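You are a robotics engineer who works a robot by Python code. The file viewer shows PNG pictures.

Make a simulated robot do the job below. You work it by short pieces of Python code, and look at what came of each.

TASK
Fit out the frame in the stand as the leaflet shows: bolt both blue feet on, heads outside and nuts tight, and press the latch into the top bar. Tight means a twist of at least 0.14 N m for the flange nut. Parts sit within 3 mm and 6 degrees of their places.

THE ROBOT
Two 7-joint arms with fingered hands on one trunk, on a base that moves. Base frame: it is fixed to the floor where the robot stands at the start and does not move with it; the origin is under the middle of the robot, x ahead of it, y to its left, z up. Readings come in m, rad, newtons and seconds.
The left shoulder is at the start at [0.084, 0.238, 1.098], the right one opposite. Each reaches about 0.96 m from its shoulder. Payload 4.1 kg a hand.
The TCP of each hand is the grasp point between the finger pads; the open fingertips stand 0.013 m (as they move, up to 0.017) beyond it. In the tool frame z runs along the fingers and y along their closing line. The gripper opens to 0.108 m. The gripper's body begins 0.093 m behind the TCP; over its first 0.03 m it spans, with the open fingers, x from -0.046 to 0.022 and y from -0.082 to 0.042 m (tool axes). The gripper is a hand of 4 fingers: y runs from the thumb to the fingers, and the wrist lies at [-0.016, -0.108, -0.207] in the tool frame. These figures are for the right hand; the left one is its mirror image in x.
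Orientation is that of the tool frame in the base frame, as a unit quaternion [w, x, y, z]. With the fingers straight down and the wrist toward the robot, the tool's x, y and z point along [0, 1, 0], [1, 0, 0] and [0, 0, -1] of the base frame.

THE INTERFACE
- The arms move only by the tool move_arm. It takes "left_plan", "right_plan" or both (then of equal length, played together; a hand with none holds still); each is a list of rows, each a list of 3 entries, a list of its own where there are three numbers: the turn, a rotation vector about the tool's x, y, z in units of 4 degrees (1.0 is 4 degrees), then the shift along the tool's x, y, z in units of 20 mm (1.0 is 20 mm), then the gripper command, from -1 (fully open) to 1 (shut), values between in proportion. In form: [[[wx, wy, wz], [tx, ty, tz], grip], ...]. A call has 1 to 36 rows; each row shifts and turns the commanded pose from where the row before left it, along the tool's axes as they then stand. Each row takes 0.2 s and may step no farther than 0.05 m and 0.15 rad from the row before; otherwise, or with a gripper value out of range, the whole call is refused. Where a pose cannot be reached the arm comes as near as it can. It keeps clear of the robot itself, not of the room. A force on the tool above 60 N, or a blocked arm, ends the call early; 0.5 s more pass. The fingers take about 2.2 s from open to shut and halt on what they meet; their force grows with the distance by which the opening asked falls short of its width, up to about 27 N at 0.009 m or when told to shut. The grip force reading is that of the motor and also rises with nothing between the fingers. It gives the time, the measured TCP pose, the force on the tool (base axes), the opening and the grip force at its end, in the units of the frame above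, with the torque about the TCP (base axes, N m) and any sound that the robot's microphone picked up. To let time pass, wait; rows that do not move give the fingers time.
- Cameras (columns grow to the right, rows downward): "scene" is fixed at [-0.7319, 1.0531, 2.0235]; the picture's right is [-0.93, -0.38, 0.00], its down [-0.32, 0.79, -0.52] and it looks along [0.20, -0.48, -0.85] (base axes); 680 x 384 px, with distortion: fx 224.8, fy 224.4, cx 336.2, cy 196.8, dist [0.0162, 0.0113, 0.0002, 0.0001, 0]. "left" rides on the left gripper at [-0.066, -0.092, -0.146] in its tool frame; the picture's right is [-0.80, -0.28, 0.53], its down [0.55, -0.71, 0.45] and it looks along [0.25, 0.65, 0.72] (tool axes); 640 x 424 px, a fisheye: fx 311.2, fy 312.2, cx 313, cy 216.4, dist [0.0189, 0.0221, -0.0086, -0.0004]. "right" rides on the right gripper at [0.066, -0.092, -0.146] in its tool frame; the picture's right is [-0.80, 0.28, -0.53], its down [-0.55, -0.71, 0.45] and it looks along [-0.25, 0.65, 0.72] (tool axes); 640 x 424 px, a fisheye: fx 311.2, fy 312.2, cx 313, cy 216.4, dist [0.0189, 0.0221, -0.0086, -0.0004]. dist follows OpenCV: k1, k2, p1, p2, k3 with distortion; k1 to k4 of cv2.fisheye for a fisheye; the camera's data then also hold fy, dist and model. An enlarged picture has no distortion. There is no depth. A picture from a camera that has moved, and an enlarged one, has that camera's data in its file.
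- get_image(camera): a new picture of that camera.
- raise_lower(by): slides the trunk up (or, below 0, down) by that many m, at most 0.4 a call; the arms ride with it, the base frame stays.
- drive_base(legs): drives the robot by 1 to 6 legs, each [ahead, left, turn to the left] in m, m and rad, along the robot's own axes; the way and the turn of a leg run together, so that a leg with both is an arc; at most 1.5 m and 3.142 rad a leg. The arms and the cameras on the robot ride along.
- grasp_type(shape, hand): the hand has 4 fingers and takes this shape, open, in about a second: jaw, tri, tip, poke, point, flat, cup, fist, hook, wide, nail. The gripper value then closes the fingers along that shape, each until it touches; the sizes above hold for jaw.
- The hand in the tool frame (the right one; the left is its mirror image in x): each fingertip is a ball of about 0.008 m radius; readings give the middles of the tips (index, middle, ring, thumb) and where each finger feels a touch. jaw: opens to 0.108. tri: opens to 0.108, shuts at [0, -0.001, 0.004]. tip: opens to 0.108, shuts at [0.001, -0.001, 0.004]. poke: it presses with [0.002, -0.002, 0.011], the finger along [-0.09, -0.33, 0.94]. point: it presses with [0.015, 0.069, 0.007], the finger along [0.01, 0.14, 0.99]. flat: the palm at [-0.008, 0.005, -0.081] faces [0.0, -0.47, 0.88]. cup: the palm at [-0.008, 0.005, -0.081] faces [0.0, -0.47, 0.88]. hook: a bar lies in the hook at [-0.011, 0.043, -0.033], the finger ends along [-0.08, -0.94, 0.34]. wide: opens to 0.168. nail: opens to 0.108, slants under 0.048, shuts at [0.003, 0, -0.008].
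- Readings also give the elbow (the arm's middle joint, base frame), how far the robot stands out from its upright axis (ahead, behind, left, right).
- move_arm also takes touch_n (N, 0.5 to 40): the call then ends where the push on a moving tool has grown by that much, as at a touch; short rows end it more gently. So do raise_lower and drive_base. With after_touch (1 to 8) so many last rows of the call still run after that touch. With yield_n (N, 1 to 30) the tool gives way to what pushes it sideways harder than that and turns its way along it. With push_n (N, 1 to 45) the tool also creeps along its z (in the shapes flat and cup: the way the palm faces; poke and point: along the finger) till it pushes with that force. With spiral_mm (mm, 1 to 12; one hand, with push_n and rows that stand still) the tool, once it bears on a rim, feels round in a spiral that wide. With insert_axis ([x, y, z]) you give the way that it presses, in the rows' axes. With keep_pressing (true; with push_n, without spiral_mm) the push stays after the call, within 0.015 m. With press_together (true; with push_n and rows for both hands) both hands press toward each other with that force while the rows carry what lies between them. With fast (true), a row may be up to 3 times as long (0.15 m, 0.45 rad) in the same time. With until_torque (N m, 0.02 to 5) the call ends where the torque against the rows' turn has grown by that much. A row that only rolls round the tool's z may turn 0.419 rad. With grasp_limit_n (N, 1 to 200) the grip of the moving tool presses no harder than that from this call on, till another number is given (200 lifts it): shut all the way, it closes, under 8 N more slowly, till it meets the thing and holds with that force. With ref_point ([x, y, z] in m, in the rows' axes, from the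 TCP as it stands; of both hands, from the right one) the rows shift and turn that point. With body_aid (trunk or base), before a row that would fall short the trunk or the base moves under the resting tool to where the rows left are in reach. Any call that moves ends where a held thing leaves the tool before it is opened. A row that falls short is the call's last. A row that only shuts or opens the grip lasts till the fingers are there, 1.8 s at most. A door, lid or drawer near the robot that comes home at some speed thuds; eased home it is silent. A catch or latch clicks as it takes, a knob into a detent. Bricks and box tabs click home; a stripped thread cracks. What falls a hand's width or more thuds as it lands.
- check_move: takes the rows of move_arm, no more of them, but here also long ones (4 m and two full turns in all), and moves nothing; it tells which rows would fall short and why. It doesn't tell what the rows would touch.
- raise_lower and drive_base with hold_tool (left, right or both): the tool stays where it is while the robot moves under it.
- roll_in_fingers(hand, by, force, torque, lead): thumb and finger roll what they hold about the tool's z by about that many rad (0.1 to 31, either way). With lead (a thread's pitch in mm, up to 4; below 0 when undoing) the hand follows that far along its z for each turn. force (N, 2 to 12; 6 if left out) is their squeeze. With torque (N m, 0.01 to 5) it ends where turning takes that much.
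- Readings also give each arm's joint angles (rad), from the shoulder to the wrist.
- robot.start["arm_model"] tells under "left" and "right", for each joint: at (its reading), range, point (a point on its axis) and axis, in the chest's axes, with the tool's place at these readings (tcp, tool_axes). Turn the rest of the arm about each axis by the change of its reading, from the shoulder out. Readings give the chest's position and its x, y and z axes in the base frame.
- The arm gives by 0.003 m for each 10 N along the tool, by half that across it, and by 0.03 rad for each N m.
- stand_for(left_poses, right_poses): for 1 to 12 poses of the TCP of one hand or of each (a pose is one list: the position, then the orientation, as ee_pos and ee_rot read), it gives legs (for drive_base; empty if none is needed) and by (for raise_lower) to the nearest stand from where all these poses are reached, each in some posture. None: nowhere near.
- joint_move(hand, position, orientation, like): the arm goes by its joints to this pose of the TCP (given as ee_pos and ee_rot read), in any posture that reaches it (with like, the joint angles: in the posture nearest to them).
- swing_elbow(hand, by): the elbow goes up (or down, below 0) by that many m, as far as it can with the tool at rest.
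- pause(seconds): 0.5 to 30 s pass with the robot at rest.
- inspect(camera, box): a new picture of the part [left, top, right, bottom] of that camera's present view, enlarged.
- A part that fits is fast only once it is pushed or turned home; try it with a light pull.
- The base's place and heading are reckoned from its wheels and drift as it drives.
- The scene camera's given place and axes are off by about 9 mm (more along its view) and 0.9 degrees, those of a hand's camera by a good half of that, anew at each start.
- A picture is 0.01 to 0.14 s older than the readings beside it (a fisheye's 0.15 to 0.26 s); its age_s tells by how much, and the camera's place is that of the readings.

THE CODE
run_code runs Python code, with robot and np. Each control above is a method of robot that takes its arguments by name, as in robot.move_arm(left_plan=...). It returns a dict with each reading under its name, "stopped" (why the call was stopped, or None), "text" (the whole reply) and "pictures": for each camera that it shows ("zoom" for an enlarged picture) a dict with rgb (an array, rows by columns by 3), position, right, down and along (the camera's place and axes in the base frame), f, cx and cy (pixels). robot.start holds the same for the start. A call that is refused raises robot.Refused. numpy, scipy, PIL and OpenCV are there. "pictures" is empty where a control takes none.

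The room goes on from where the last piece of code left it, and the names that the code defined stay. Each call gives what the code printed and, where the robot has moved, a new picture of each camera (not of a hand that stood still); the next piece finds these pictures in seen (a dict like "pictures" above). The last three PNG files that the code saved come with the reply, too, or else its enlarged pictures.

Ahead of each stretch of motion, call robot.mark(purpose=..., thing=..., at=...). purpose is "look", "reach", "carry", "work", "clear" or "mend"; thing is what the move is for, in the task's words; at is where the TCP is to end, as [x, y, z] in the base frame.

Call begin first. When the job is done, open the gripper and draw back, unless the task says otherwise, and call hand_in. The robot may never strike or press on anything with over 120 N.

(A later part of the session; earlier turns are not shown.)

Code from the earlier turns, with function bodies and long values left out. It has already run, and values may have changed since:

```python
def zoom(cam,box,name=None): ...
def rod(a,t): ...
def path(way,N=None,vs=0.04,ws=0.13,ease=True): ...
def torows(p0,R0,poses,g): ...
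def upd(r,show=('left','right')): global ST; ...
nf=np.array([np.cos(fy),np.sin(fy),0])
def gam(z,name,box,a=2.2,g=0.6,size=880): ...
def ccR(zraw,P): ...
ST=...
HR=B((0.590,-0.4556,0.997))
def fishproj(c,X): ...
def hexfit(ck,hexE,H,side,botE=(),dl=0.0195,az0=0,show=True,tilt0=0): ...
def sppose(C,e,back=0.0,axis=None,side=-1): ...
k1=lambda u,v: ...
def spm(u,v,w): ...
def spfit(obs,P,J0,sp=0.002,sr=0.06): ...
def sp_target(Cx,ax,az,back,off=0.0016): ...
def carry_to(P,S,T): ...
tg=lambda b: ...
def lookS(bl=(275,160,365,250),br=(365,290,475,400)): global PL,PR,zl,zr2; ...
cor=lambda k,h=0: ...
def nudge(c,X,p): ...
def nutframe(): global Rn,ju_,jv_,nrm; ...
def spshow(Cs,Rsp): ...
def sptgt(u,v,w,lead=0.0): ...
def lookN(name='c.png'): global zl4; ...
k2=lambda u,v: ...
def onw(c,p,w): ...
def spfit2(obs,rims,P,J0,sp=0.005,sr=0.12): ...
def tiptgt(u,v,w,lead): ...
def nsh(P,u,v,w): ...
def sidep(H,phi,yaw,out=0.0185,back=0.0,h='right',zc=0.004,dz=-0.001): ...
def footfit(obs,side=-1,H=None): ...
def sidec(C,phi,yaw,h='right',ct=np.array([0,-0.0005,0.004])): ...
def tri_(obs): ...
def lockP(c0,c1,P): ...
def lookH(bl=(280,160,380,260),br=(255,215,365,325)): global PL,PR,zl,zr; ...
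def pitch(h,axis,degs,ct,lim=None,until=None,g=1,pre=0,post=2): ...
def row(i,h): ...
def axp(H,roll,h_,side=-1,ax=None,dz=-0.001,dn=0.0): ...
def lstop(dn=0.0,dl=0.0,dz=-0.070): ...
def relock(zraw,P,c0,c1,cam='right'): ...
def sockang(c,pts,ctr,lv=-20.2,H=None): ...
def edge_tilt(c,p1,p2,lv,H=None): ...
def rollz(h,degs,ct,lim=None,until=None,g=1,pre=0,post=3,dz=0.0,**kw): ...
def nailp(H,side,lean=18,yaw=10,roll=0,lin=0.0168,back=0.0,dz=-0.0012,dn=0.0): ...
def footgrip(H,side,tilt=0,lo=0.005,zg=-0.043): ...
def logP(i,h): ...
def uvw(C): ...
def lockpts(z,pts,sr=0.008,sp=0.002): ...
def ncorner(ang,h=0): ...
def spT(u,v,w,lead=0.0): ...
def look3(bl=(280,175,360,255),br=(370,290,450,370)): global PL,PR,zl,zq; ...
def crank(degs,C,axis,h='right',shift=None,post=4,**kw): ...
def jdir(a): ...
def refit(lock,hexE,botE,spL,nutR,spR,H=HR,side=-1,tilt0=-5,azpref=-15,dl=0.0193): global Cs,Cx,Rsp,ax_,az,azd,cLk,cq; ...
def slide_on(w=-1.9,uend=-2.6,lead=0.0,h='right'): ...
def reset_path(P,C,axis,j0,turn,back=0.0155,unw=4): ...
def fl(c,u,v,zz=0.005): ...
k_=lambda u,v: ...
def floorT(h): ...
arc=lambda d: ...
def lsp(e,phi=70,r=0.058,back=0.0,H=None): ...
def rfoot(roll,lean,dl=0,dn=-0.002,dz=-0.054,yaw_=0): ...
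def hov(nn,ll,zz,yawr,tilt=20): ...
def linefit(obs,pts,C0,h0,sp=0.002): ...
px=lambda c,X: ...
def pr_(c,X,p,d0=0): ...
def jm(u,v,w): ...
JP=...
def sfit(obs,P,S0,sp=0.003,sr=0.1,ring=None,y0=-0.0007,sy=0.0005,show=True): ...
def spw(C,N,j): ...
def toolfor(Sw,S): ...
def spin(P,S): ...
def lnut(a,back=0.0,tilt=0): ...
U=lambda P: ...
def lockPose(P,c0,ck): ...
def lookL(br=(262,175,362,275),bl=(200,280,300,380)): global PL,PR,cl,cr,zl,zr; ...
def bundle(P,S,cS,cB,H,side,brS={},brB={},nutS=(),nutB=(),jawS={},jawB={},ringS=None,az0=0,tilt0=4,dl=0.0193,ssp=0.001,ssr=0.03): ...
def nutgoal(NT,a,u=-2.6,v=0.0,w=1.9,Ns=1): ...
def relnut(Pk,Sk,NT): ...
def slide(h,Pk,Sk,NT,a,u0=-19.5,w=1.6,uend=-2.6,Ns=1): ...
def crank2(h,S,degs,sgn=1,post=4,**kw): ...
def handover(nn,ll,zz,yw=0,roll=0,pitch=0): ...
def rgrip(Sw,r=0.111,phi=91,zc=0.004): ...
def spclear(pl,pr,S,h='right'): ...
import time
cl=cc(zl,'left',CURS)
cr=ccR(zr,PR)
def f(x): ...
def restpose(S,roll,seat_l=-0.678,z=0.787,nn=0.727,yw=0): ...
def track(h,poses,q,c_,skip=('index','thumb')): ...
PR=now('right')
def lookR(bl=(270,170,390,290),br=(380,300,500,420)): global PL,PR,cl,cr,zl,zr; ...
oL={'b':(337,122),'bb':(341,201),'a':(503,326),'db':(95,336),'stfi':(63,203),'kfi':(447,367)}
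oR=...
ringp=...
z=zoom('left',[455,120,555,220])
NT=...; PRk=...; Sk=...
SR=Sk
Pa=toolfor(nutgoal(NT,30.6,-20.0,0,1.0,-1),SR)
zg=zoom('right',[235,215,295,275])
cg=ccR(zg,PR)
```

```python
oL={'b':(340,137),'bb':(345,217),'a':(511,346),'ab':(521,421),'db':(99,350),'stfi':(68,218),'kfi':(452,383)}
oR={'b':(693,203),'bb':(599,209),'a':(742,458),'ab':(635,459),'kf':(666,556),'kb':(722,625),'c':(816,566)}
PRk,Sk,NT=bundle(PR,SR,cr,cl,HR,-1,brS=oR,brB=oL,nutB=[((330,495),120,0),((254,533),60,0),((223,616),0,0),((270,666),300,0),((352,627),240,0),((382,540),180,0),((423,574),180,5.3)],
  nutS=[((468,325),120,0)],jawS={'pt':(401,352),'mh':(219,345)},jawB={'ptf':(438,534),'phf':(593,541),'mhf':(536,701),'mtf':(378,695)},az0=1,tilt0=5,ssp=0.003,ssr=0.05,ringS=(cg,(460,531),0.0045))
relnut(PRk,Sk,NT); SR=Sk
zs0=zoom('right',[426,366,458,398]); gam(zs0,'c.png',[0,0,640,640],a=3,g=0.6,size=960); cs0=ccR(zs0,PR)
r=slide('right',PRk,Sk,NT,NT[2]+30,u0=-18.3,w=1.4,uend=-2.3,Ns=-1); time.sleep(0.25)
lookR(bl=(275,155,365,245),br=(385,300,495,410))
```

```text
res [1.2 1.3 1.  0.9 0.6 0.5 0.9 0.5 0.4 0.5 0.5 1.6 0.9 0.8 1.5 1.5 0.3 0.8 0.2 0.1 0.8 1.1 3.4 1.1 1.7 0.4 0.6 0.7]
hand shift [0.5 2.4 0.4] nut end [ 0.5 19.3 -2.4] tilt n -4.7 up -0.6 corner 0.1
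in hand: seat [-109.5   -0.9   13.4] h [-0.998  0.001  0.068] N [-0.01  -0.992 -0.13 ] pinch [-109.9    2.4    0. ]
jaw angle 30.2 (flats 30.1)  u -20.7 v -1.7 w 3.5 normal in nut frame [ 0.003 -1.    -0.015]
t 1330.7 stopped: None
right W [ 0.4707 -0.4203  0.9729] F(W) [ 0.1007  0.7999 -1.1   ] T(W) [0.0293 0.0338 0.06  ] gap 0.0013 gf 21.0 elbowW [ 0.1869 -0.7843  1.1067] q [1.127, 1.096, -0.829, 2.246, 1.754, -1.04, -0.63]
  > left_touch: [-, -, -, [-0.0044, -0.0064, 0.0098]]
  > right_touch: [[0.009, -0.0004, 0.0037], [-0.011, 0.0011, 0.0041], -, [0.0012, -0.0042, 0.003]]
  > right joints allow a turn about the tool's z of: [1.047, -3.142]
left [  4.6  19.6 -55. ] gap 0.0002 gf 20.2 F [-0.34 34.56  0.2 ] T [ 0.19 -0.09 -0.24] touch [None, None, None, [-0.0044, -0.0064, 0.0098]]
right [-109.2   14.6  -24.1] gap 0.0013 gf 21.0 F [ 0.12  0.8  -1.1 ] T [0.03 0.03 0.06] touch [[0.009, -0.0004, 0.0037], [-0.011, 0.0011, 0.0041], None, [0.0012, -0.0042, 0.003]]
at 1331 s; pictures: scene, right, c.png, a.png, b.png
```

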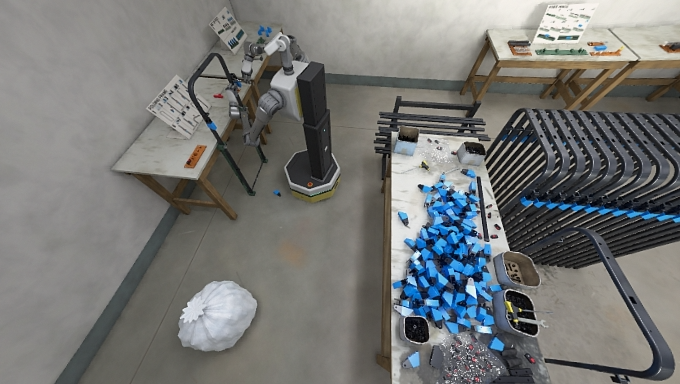

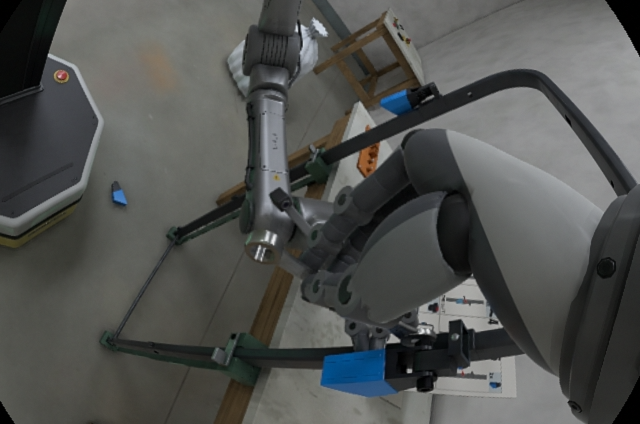

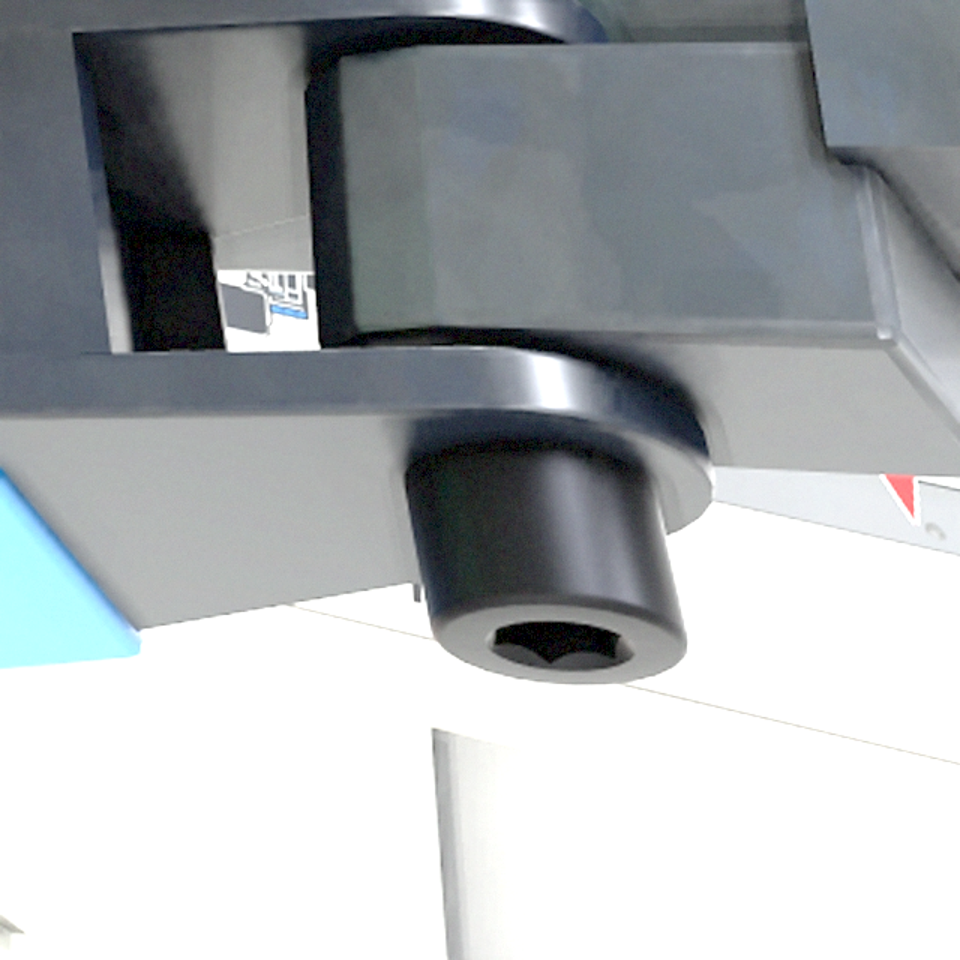

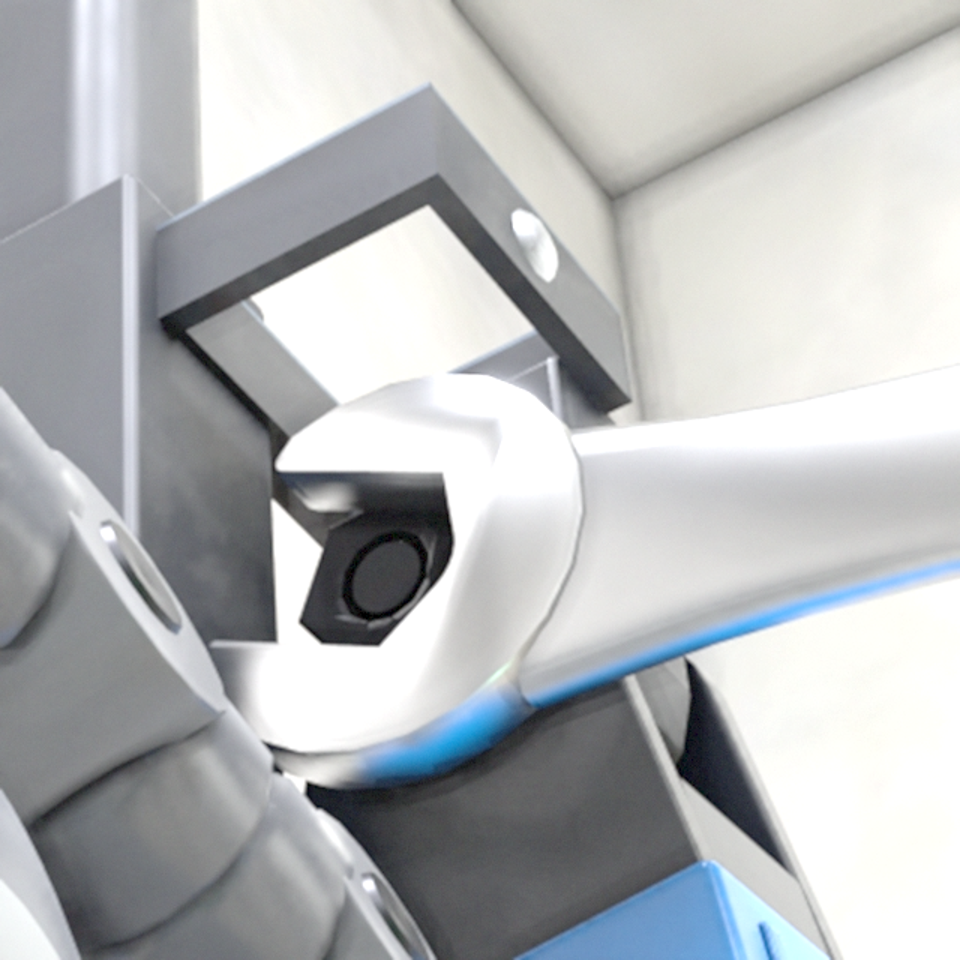

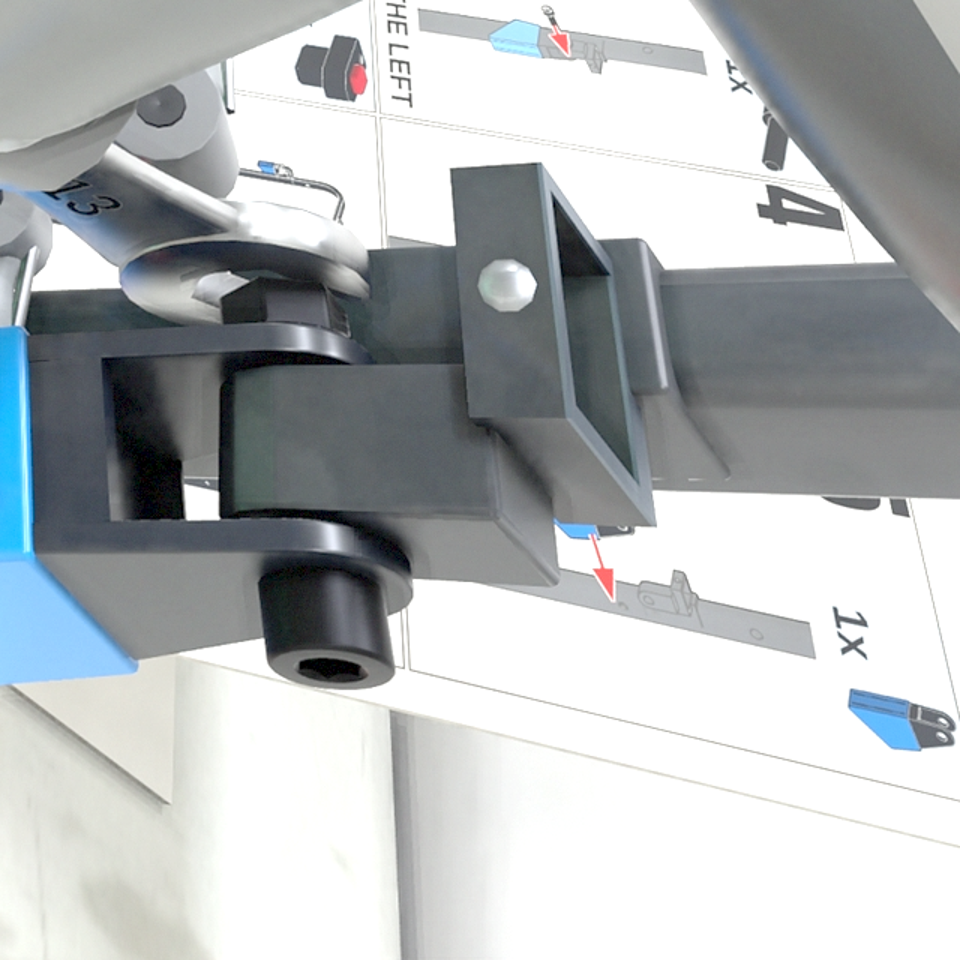

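```python
zg=zoom('right',[235,215,295,275]); gam(zg,'c.png',[0,0,640,640],a=1.5,g=0.8,size=960); cg=ccR(zg,PR)
oL={'b':(430,84),'bb':(437,174),'a':(619,318),'ab':(631,402),'db':(161,321),'stfi':(127,175),'kfi':(553,356)}
oR={'b':(540,163),'bb':(451,168),'a':(566,417),'ab':(470,417),'kf':(497,513),'kb':(558,584),'c':(656,526)}
PRk,Sk,NT=bundle(PR,SR,cr,cl,HR,-1,brS=oR,brB=oL,nutB=[((331,535),60,0),((300,622),0,0)],
  nutS=[((262,279),180,0),((324,285),120,0),((222,297),240,0)],jawS={'mh':(192,291)},jawB={'ptf':(277,468),'phf':(443,473),'mhf':(379,644),'mtf':(213,641)},az0=0.3,tilt0=5,ssp=0.004,ssr=0.05)
relnut(PRk,Sk,NT); print(ST['right_fingertips'])
z=zoom('right',[395,315,440,360]); gam(z,'b.png',[0,0,640,640],a=1.8,g=0.7,size=960)
```

```text
res [0.8 1.  0.6 0.6 0.7 0.1 0.9 0.6 0.3 0.2 0.4 1.3 1.  0.9 0.6 0.9 0.2 1.2 1.3 1.2 0.5 0.4 0.3 0.8]
hand shift [-1.8  1.9  0.5] nut end [ 0.6 19.  -2.6] tilt n -5.4 up 1.7 corner -1.2
in hand: seat [-109.9    6.3   18.4] h [-0.989  0.062  0.134] N [-0.073 -0.994 -0.077] pinch [-111.1    0.1    0.1]
jaw angle 26.8 (flats 28.8)  u -3.3 v -2.0 w -4.4 normal in nut frame [ 0.024 -0.999 -0.04 ]
[[0.0085, 0.0033, 0.0041], [-0.0107, 0.0062, 0.0043], [-0.0265, -0.0038, -0.0713], [0.0004, -0.0101, 0.0018]]
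at 1331 s; pictures: c.png, b.png
```

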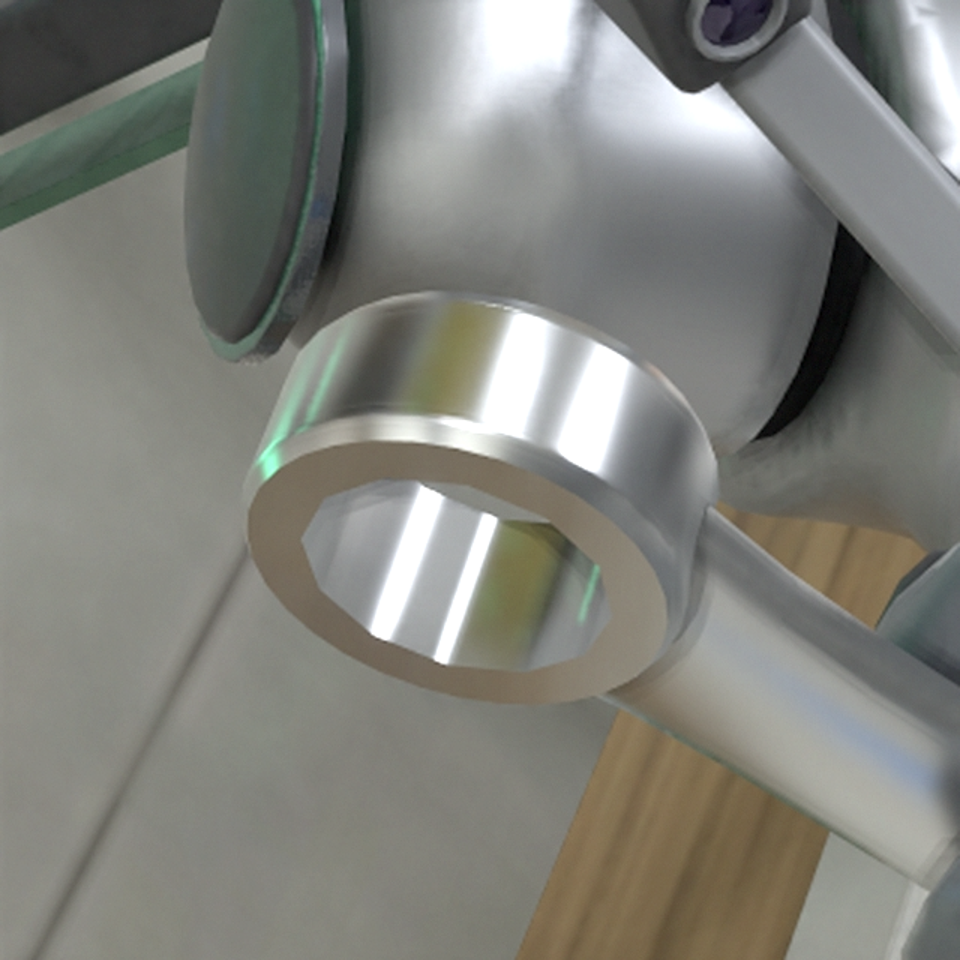

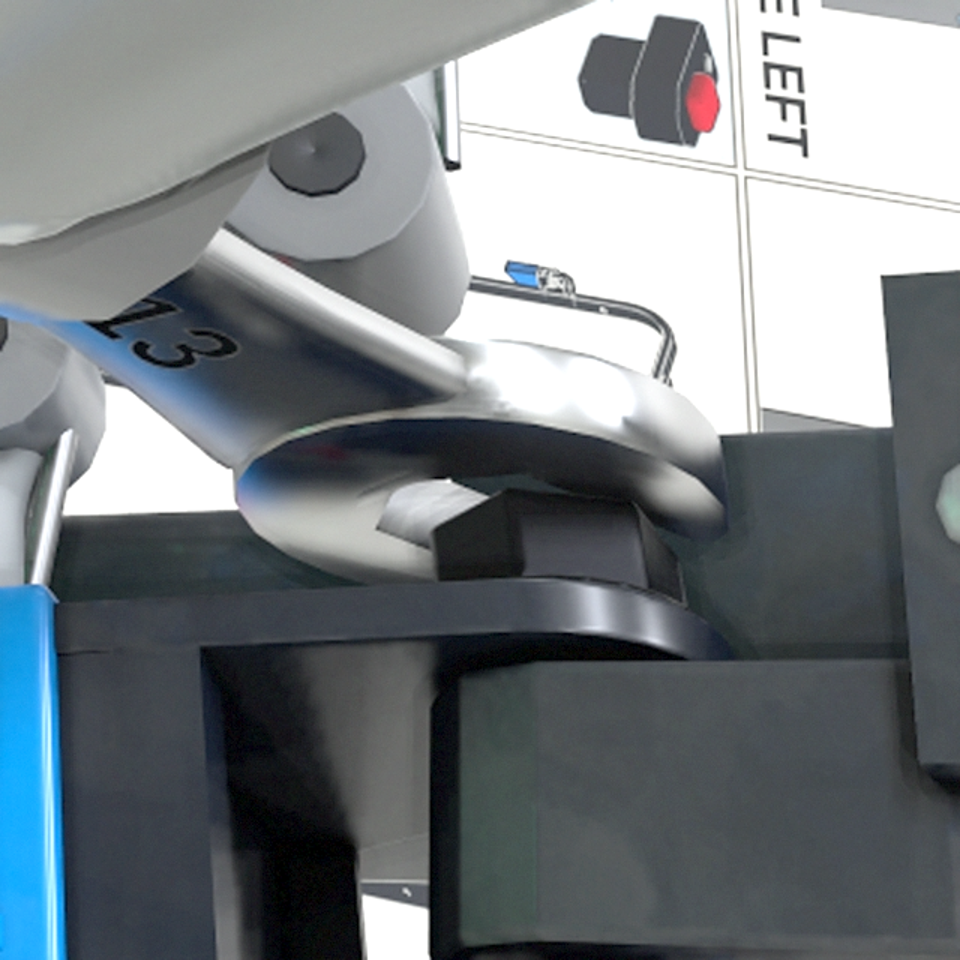

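```python
PRk,Sk,NT=bundle(PR,SR,cr,cl,HR,-1,brS=oR,brB=oL,nutB=[((331,535),60,0),((300,622),0,0)],
  nutS=[((262,279),180,0),((324,285),120,0),((222,297),240,0)],jawS={'mh':(192,291)},jawB={'ptf':(277,468),'phf':(443,473),'mhf':(379,644),'mtf':(213,641)},az0=0.3,tilt0=5,ssp=0.004,ssr=0.05,ringS=(cg,(457,575),0.0045))
relnut(PRk,Sk,NT); SR=Sk; NTs=(NT[0],rod(nf,np.radians(-5)),0.0,-1)
Pa=toolfor(nutgoal(NTs,30,-16.0,0,-3.5,-1),SR); Pb=toolfor(nutgoal(NTs,30,-16.0,0,1.4,-1),SR)
ps=path([PRk,Pa],N=3,ease=False)+path([Pa,Pb],N=2,ease=False)+[Pb]
r=upd(robot.move_arm(right_plan=torows(*PRk,ps,1.0)),('right',)); time.sleep(0.25); print(ST['right_fingertips'])
lookR(bl=(275,155,365,245),br=(385,300,495,410))
zg=zoom('right',[235,215,295,275]); gam(zg,'c.png',[0,0,640,640],a=1.5,g=0.8,size=960); cg=ccR(zg,PR)
```

```text
res [1.1 1.2 0.6 0.5 0.8 0.1 0.7 0.6 0.3 0.2 0.4 1.2 1.  0.9 0.7 1.1 0.2 1.2 1.2 1.5 1.5 0.3 0.6 1. ]
hand shift [-0.9  2.3  0.5] nut end [ 0.7 19.  -2.5] tilt n -5.3 up 1.6 corner -1.2
in hand: seat [-109.1    6.    18. ] h [-0.993  0.063  0.103] N [-0.073 -0.993 -0.091] pinch [-110.2    3.1    0.1]
jaw angle 28.5 (flats 28.8)  u -3.5 v -2.0 w -4.5 normal in nut frame [ 0.02  -0.999 -0.025]
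t 1332.6 stopped: None
right W [ 0.458  -0.4213  0.9653] F(W) [-0.1729 -0.6783 -0.3   ] T(W) [-0.0167  0.0559  0.06  ] gap 0.0013 gf 21.0 elbowW [ 0.1687 -0.7947  1.1093] q [1.108, 1.133, -0.867, 2.334, 1.627, -0.983, -0.524]
  > left_touch: [[-0.0043, 0.0042, 0.0091], -, -, -]
  > right_touch: [[0.0083, -0.0011, 0.0032], [-0.011, 0.0011, 0.004], -, [0.0017, -0.0037, 0.0031]]
  > right joints allow a turn about the tool's z of: [0.698, -3.316]
[[0.0085, 0.0033, 0.0041], [-0.0107, 0.0062, 0.0043], [-0.0265, -0.0038, -0.0713], [0.0004, -0.0101, 0.0018]]
left [  4.8  19.2 -54.6] gap 0.0002 gf 20.0 F [ 1.47 35.09  0.3 ] T [-0.19  0.   -0.15] touch [[-0.0043, 0.0042, 0.0091], None, None, None]
right [-121.9   13.9  -31.7] gap 0.0013 gf 21.0 F [-0.19 -0.67 -0.3 ] T [-0.02  0.06  0.06] touch [[0.0083, -0.0011, 0.0032], [-0.011, 0.0011, 0.004], None, [0.0017, -0.0037, 0.0031]]
at 1333 s; pictures: scene, right, a.png, b.png, c.png
```

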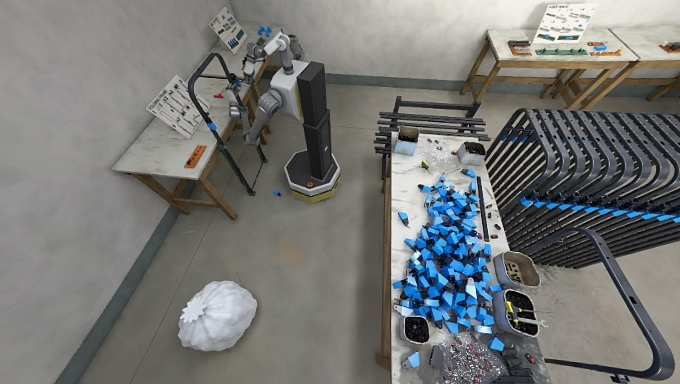

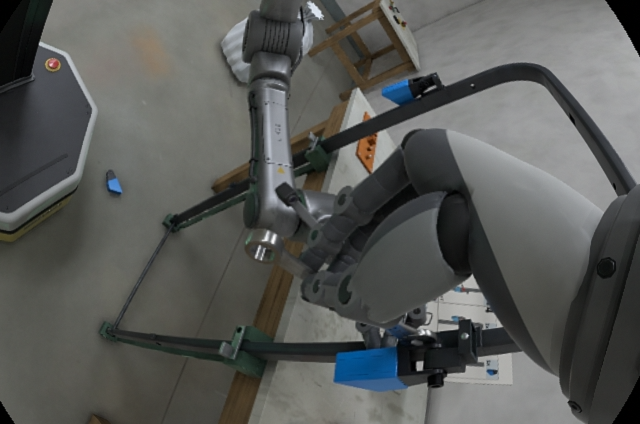

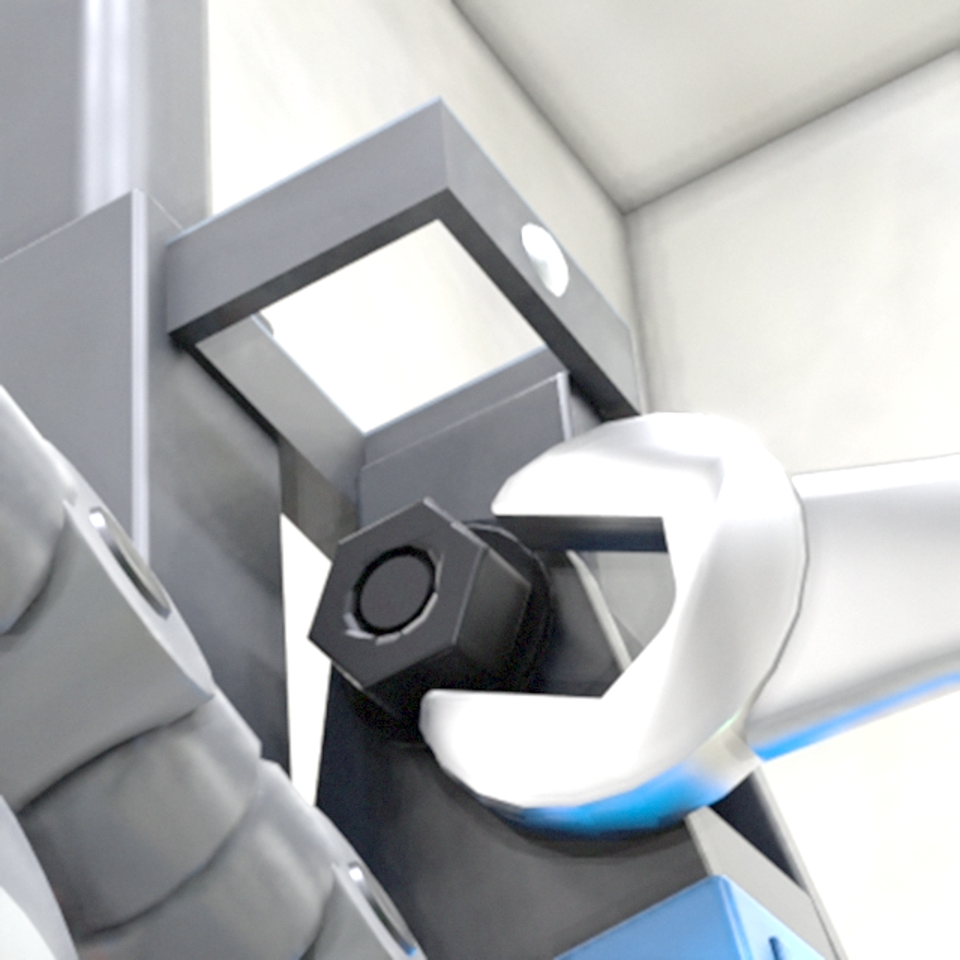

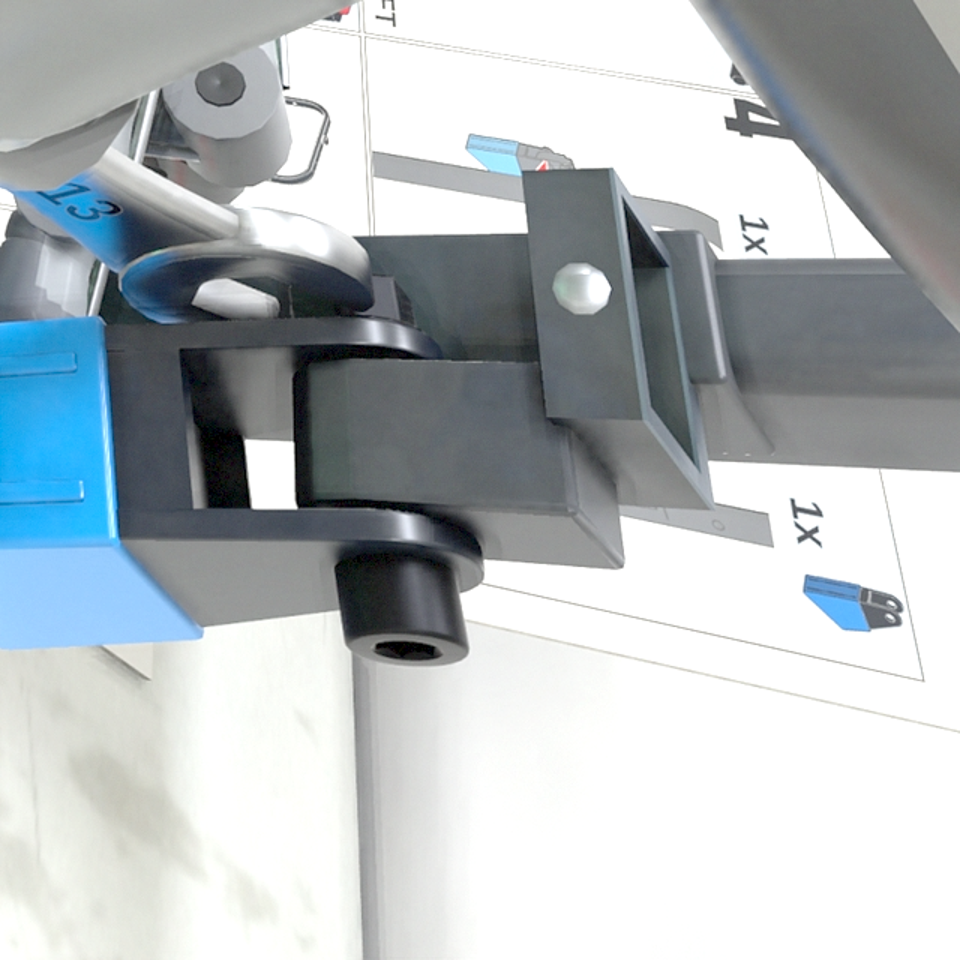

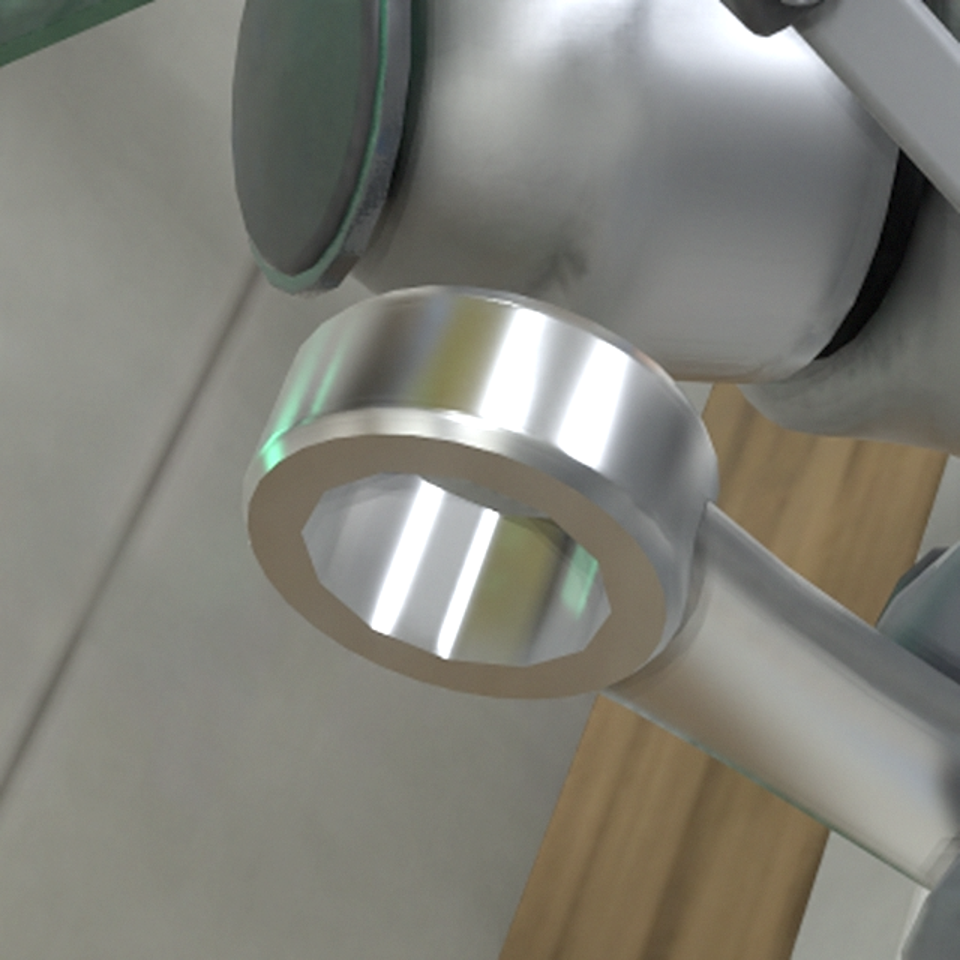

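```python
oL={'b':(440,98),'bb':(447,187),'a':(628,328),'db':(169,333),'stfi':(135,189),'kfi':(563,371)}
oR={'b':(612,168),'bb':(523,171),'a':(642,420),'ab':(547,418),'kf':(574,511),'kb':(624,568),'c':(714,508)}
PRk,Sk,NT=bundle(PR,SR,cr,cl,HR,-1,brS=oR,brB=oL,nutB=[((427,498),120,0),((341,541),60,0),((308,637),0,0),((360,692),300,0),((453,647),240,0),((485,548),180,0),((532,588),180,5.3)],
  nutS=[((392,278),120,0)],jawS={'pt':(370,311),'mh':(192,303)},jawB={'ptf':(493,511),'phf':(663,517),'mhf':(602,698),'mtf':(428,690)},az0=0.3,tilt0=5,ssp=0.003,ssr=0.05,ringS=(cg,(457,569),0.0045))
a_=relnut(PRk,Sk,NT); SR=Sk
Sw=spin(PRk,Sk); d=NT[1].T@(Sw[0]-NT[0])*1000; u_=d@jdir(a_)
aa=NT[2]+30; Pa=toolfor(nutgoal(NT,aa,u_+0.5,0.3,1.7,-1),SR); Pb=toolfor(nutgoal(NT,aa,-2.2,0.3,1.7,-1),SR)
ps=path([PRk,Pa],N=2,ease=False)+path([Pa,Pb],N=5,ease=False)+[Pb]
r=upd(robot.move_arm(right_plan=torows(*PRk,ps,1.0),touch_n=5),('right',)); time.sleep(0.25); print(ST['right_fingertips'])
lookR(bl=(275,155,365,245),br=(385,300,475,390))
```

```text
res [0.9 0.9 0.7 0.6 0.7 0.2 0.9 0.5 0.7 0.9 1.5 0.6 0.9 1.4 1.3 0.8 0.6 0.2 0.2 1.  1.4 3.9 0.9 1.5 0.2 0.6 0.3]
hand shift [-0.3  2.5  0.2] nut end [ 0.5 19.2 -2.5] tilt n -5.1 up -0.9 corner -0.3
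in hand: seat [-109.3    4.6   17.6] h [-0.994  0.051  0.099] N [-0.06  -0.994 -0.094] pinch [-110.3    3.2   -0. ]
jaw angle 30.1 (flats 29.7)  u -15.9 v 0.1 w 2.9 normal in nut frame [-0.006 -1.    -0.005]
t 1334.7 stopped: None
right W [ 0.4697 -0.4194  0.9734] F(W) [ 0.1406 -1.0678 -0.2   ] T(W) [ 0.034  0.012 -0.03 ] gap 0.0012 gf 21.2 elbowW [ 0.1859 -0.7864  1.1119] q [1.138, 1.107, -0.869, 2.293, 1.648, -1.007, -0.531]
  > left_touch: [[-0.0036, 0.0065, 0.0092], -, -, -]
  > right_touch: [[0.0091, -0.0007, 0.0046], [-0.0094, 0.0006, 0.0046], -, [0.0005, -0.0039, 0.0022]]
  > right joints allow a turn about the tool's z of: [0.873, -3.316]
[[0.0085, 0.0033, 0.0041], [-0.0091, 0.0054, 0.0052], [-0.0265, -0.0038, -0.0713], [0.0004, -0.0101, 0.0018]]
left [  5.2  19.3 -54.4] gap 0.0002 gf 20.1 F [ 3.21 35.02  0.6 ] T [-0.23  0.03 -0.11] touch [[-0.0036, 0.0065, 0.0092], None, None, None]
right [-110.2   15.5  -23.6] gap 0.0012 gf 21.2 F [ 0.12 -1.07 -0.2 ] T [ 0.03  0.01 -0.03] touch [[0.0091, -0.0007, 0.0046], [-0.0094, 0.0006, 0.0046], None, [0.0005, -0.0039, 0.0022]]
at 1335 s; pictures: scene, right, a.png, b.png
```

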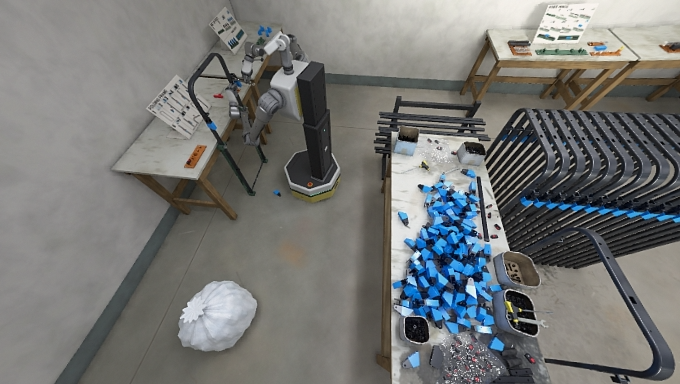

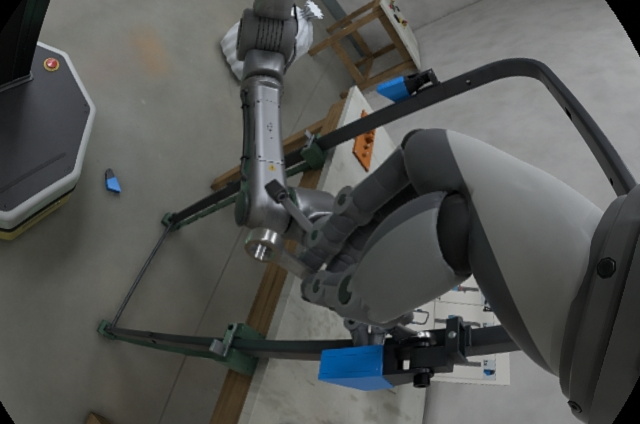

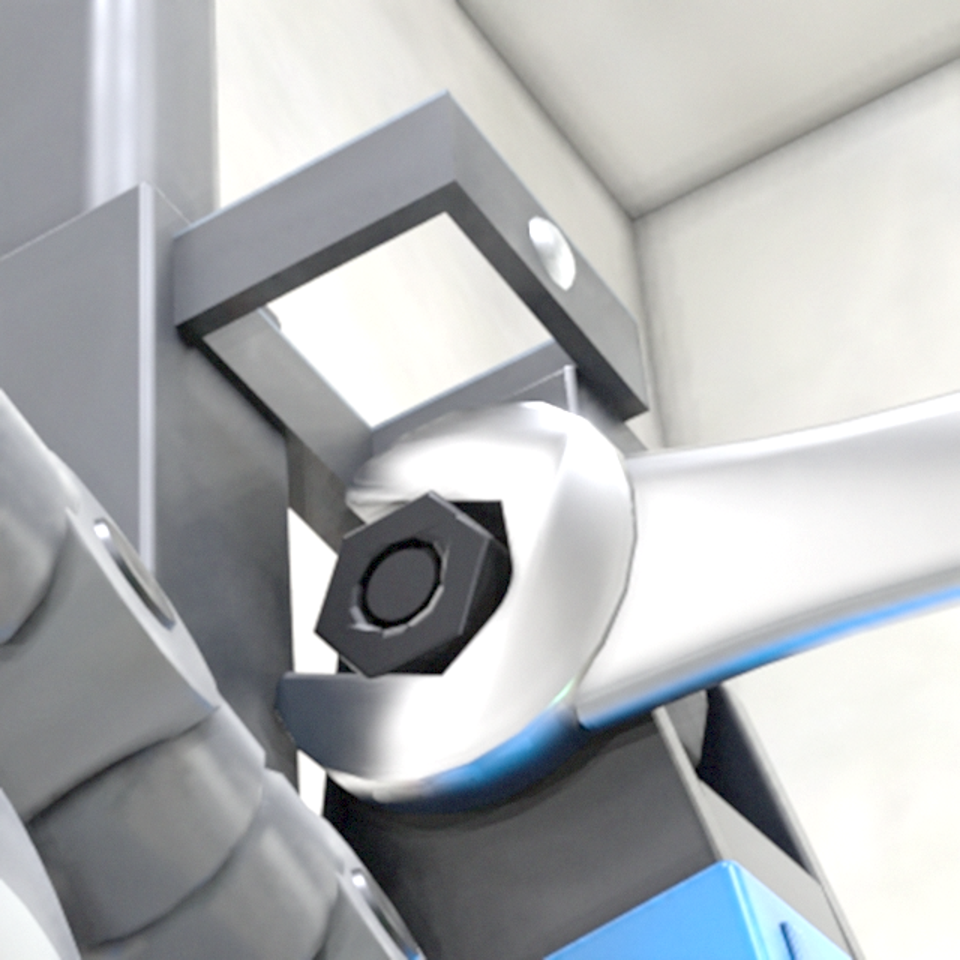

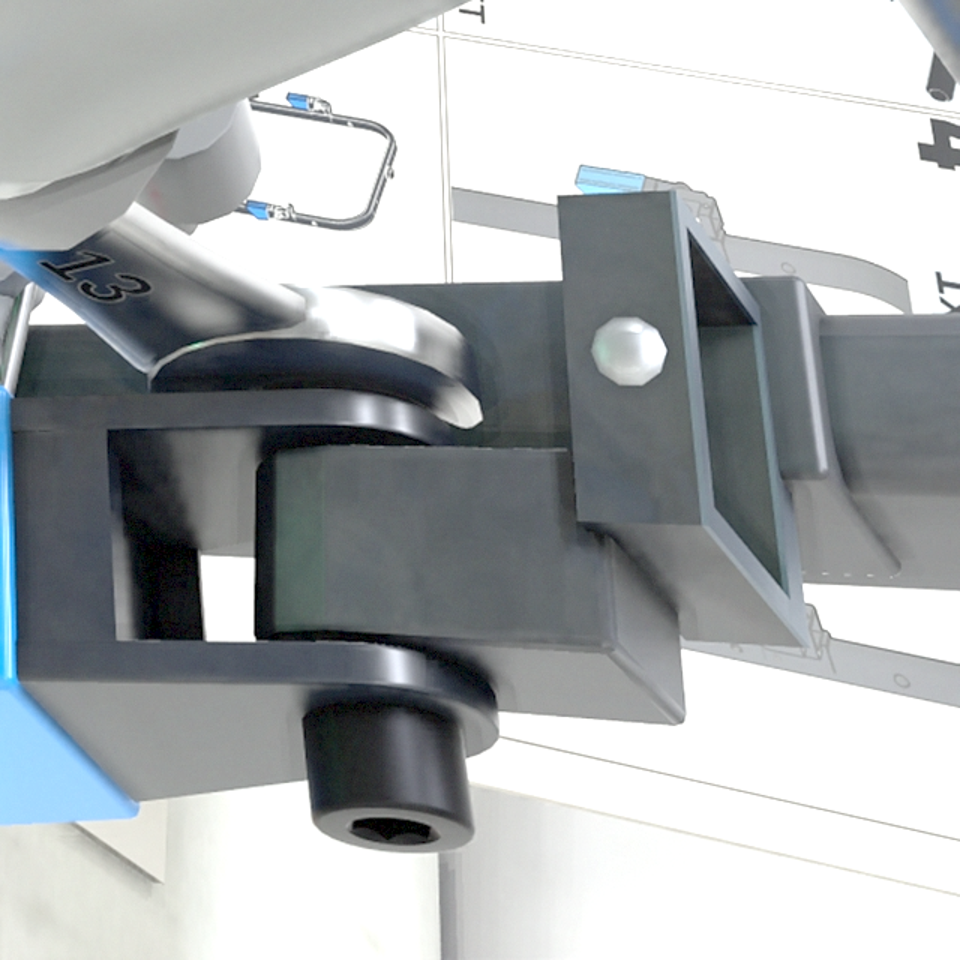

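```python
r=crank2('right',SR,[3,5,6,6,5,3],post=5); time.sleep(0.1)
lookR(bl=(275,155,365,245),br=(385,300,475,390)); print(ST['right_fingertips'])
zg=zoom('right',[235,215,295,275]); gam(zg,'c.png',[0,0,640,640],a=1.5,g=0.8,size=960); cg=ccR(zg,PR)
```

```text
t 1337.4 stopped: None
  > left_touch: [[-0.004, 0.0076, 0.0097], -, -, [-0.0044, -0.0058, 0.0099]]
  > right_touch: [[0.0095, 0.0001, 0.004], [-0.0088, 0.001, 0.0033], -, [0.0006, -0.0037, 0.0028]]
  > right joints allow a turn about the tool's z of: [1.745, -4.014]
left mean F [ 5.17 33.73 -0.11] twist: by force 0.253, with the wrist torque 0.278
right mean F [-5.09 -0.07  0.  ] twist: by force -0.365, with the wrist torque -0.410
turned 27.9
left [  5.2  19.3 -55. ] gap 0.0002 gf 19.9 F [ 3.25 34.8   0.1 ] T [-0.06 -0.03 -0.11] touch [[-0.004, 0.0076, 0.0097], None, None, [-0.0044, -0.0058, 0.0099]]
right [-89.1  10.8 -72.5] gap 0.0013 gf 20.7 F [-4.22  0.14  1.1 ] T [0.02 0.05 0.  ] touch [[0.0095, 0.0001, 0.004], [-0.0088, 0.001, 0.0033], None, [0.0006, -0.0037, 0.0028]]
[[0.0092, 0.0053, 0.0044], [-0.0091, 0.0054, 0.0052], [-0.0265, -0.0038, -0.0713], [0.0012, -0.0087, 0.0023]]
at 1337 s; pictures: scene, right, a.png, b.png, c.png
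```

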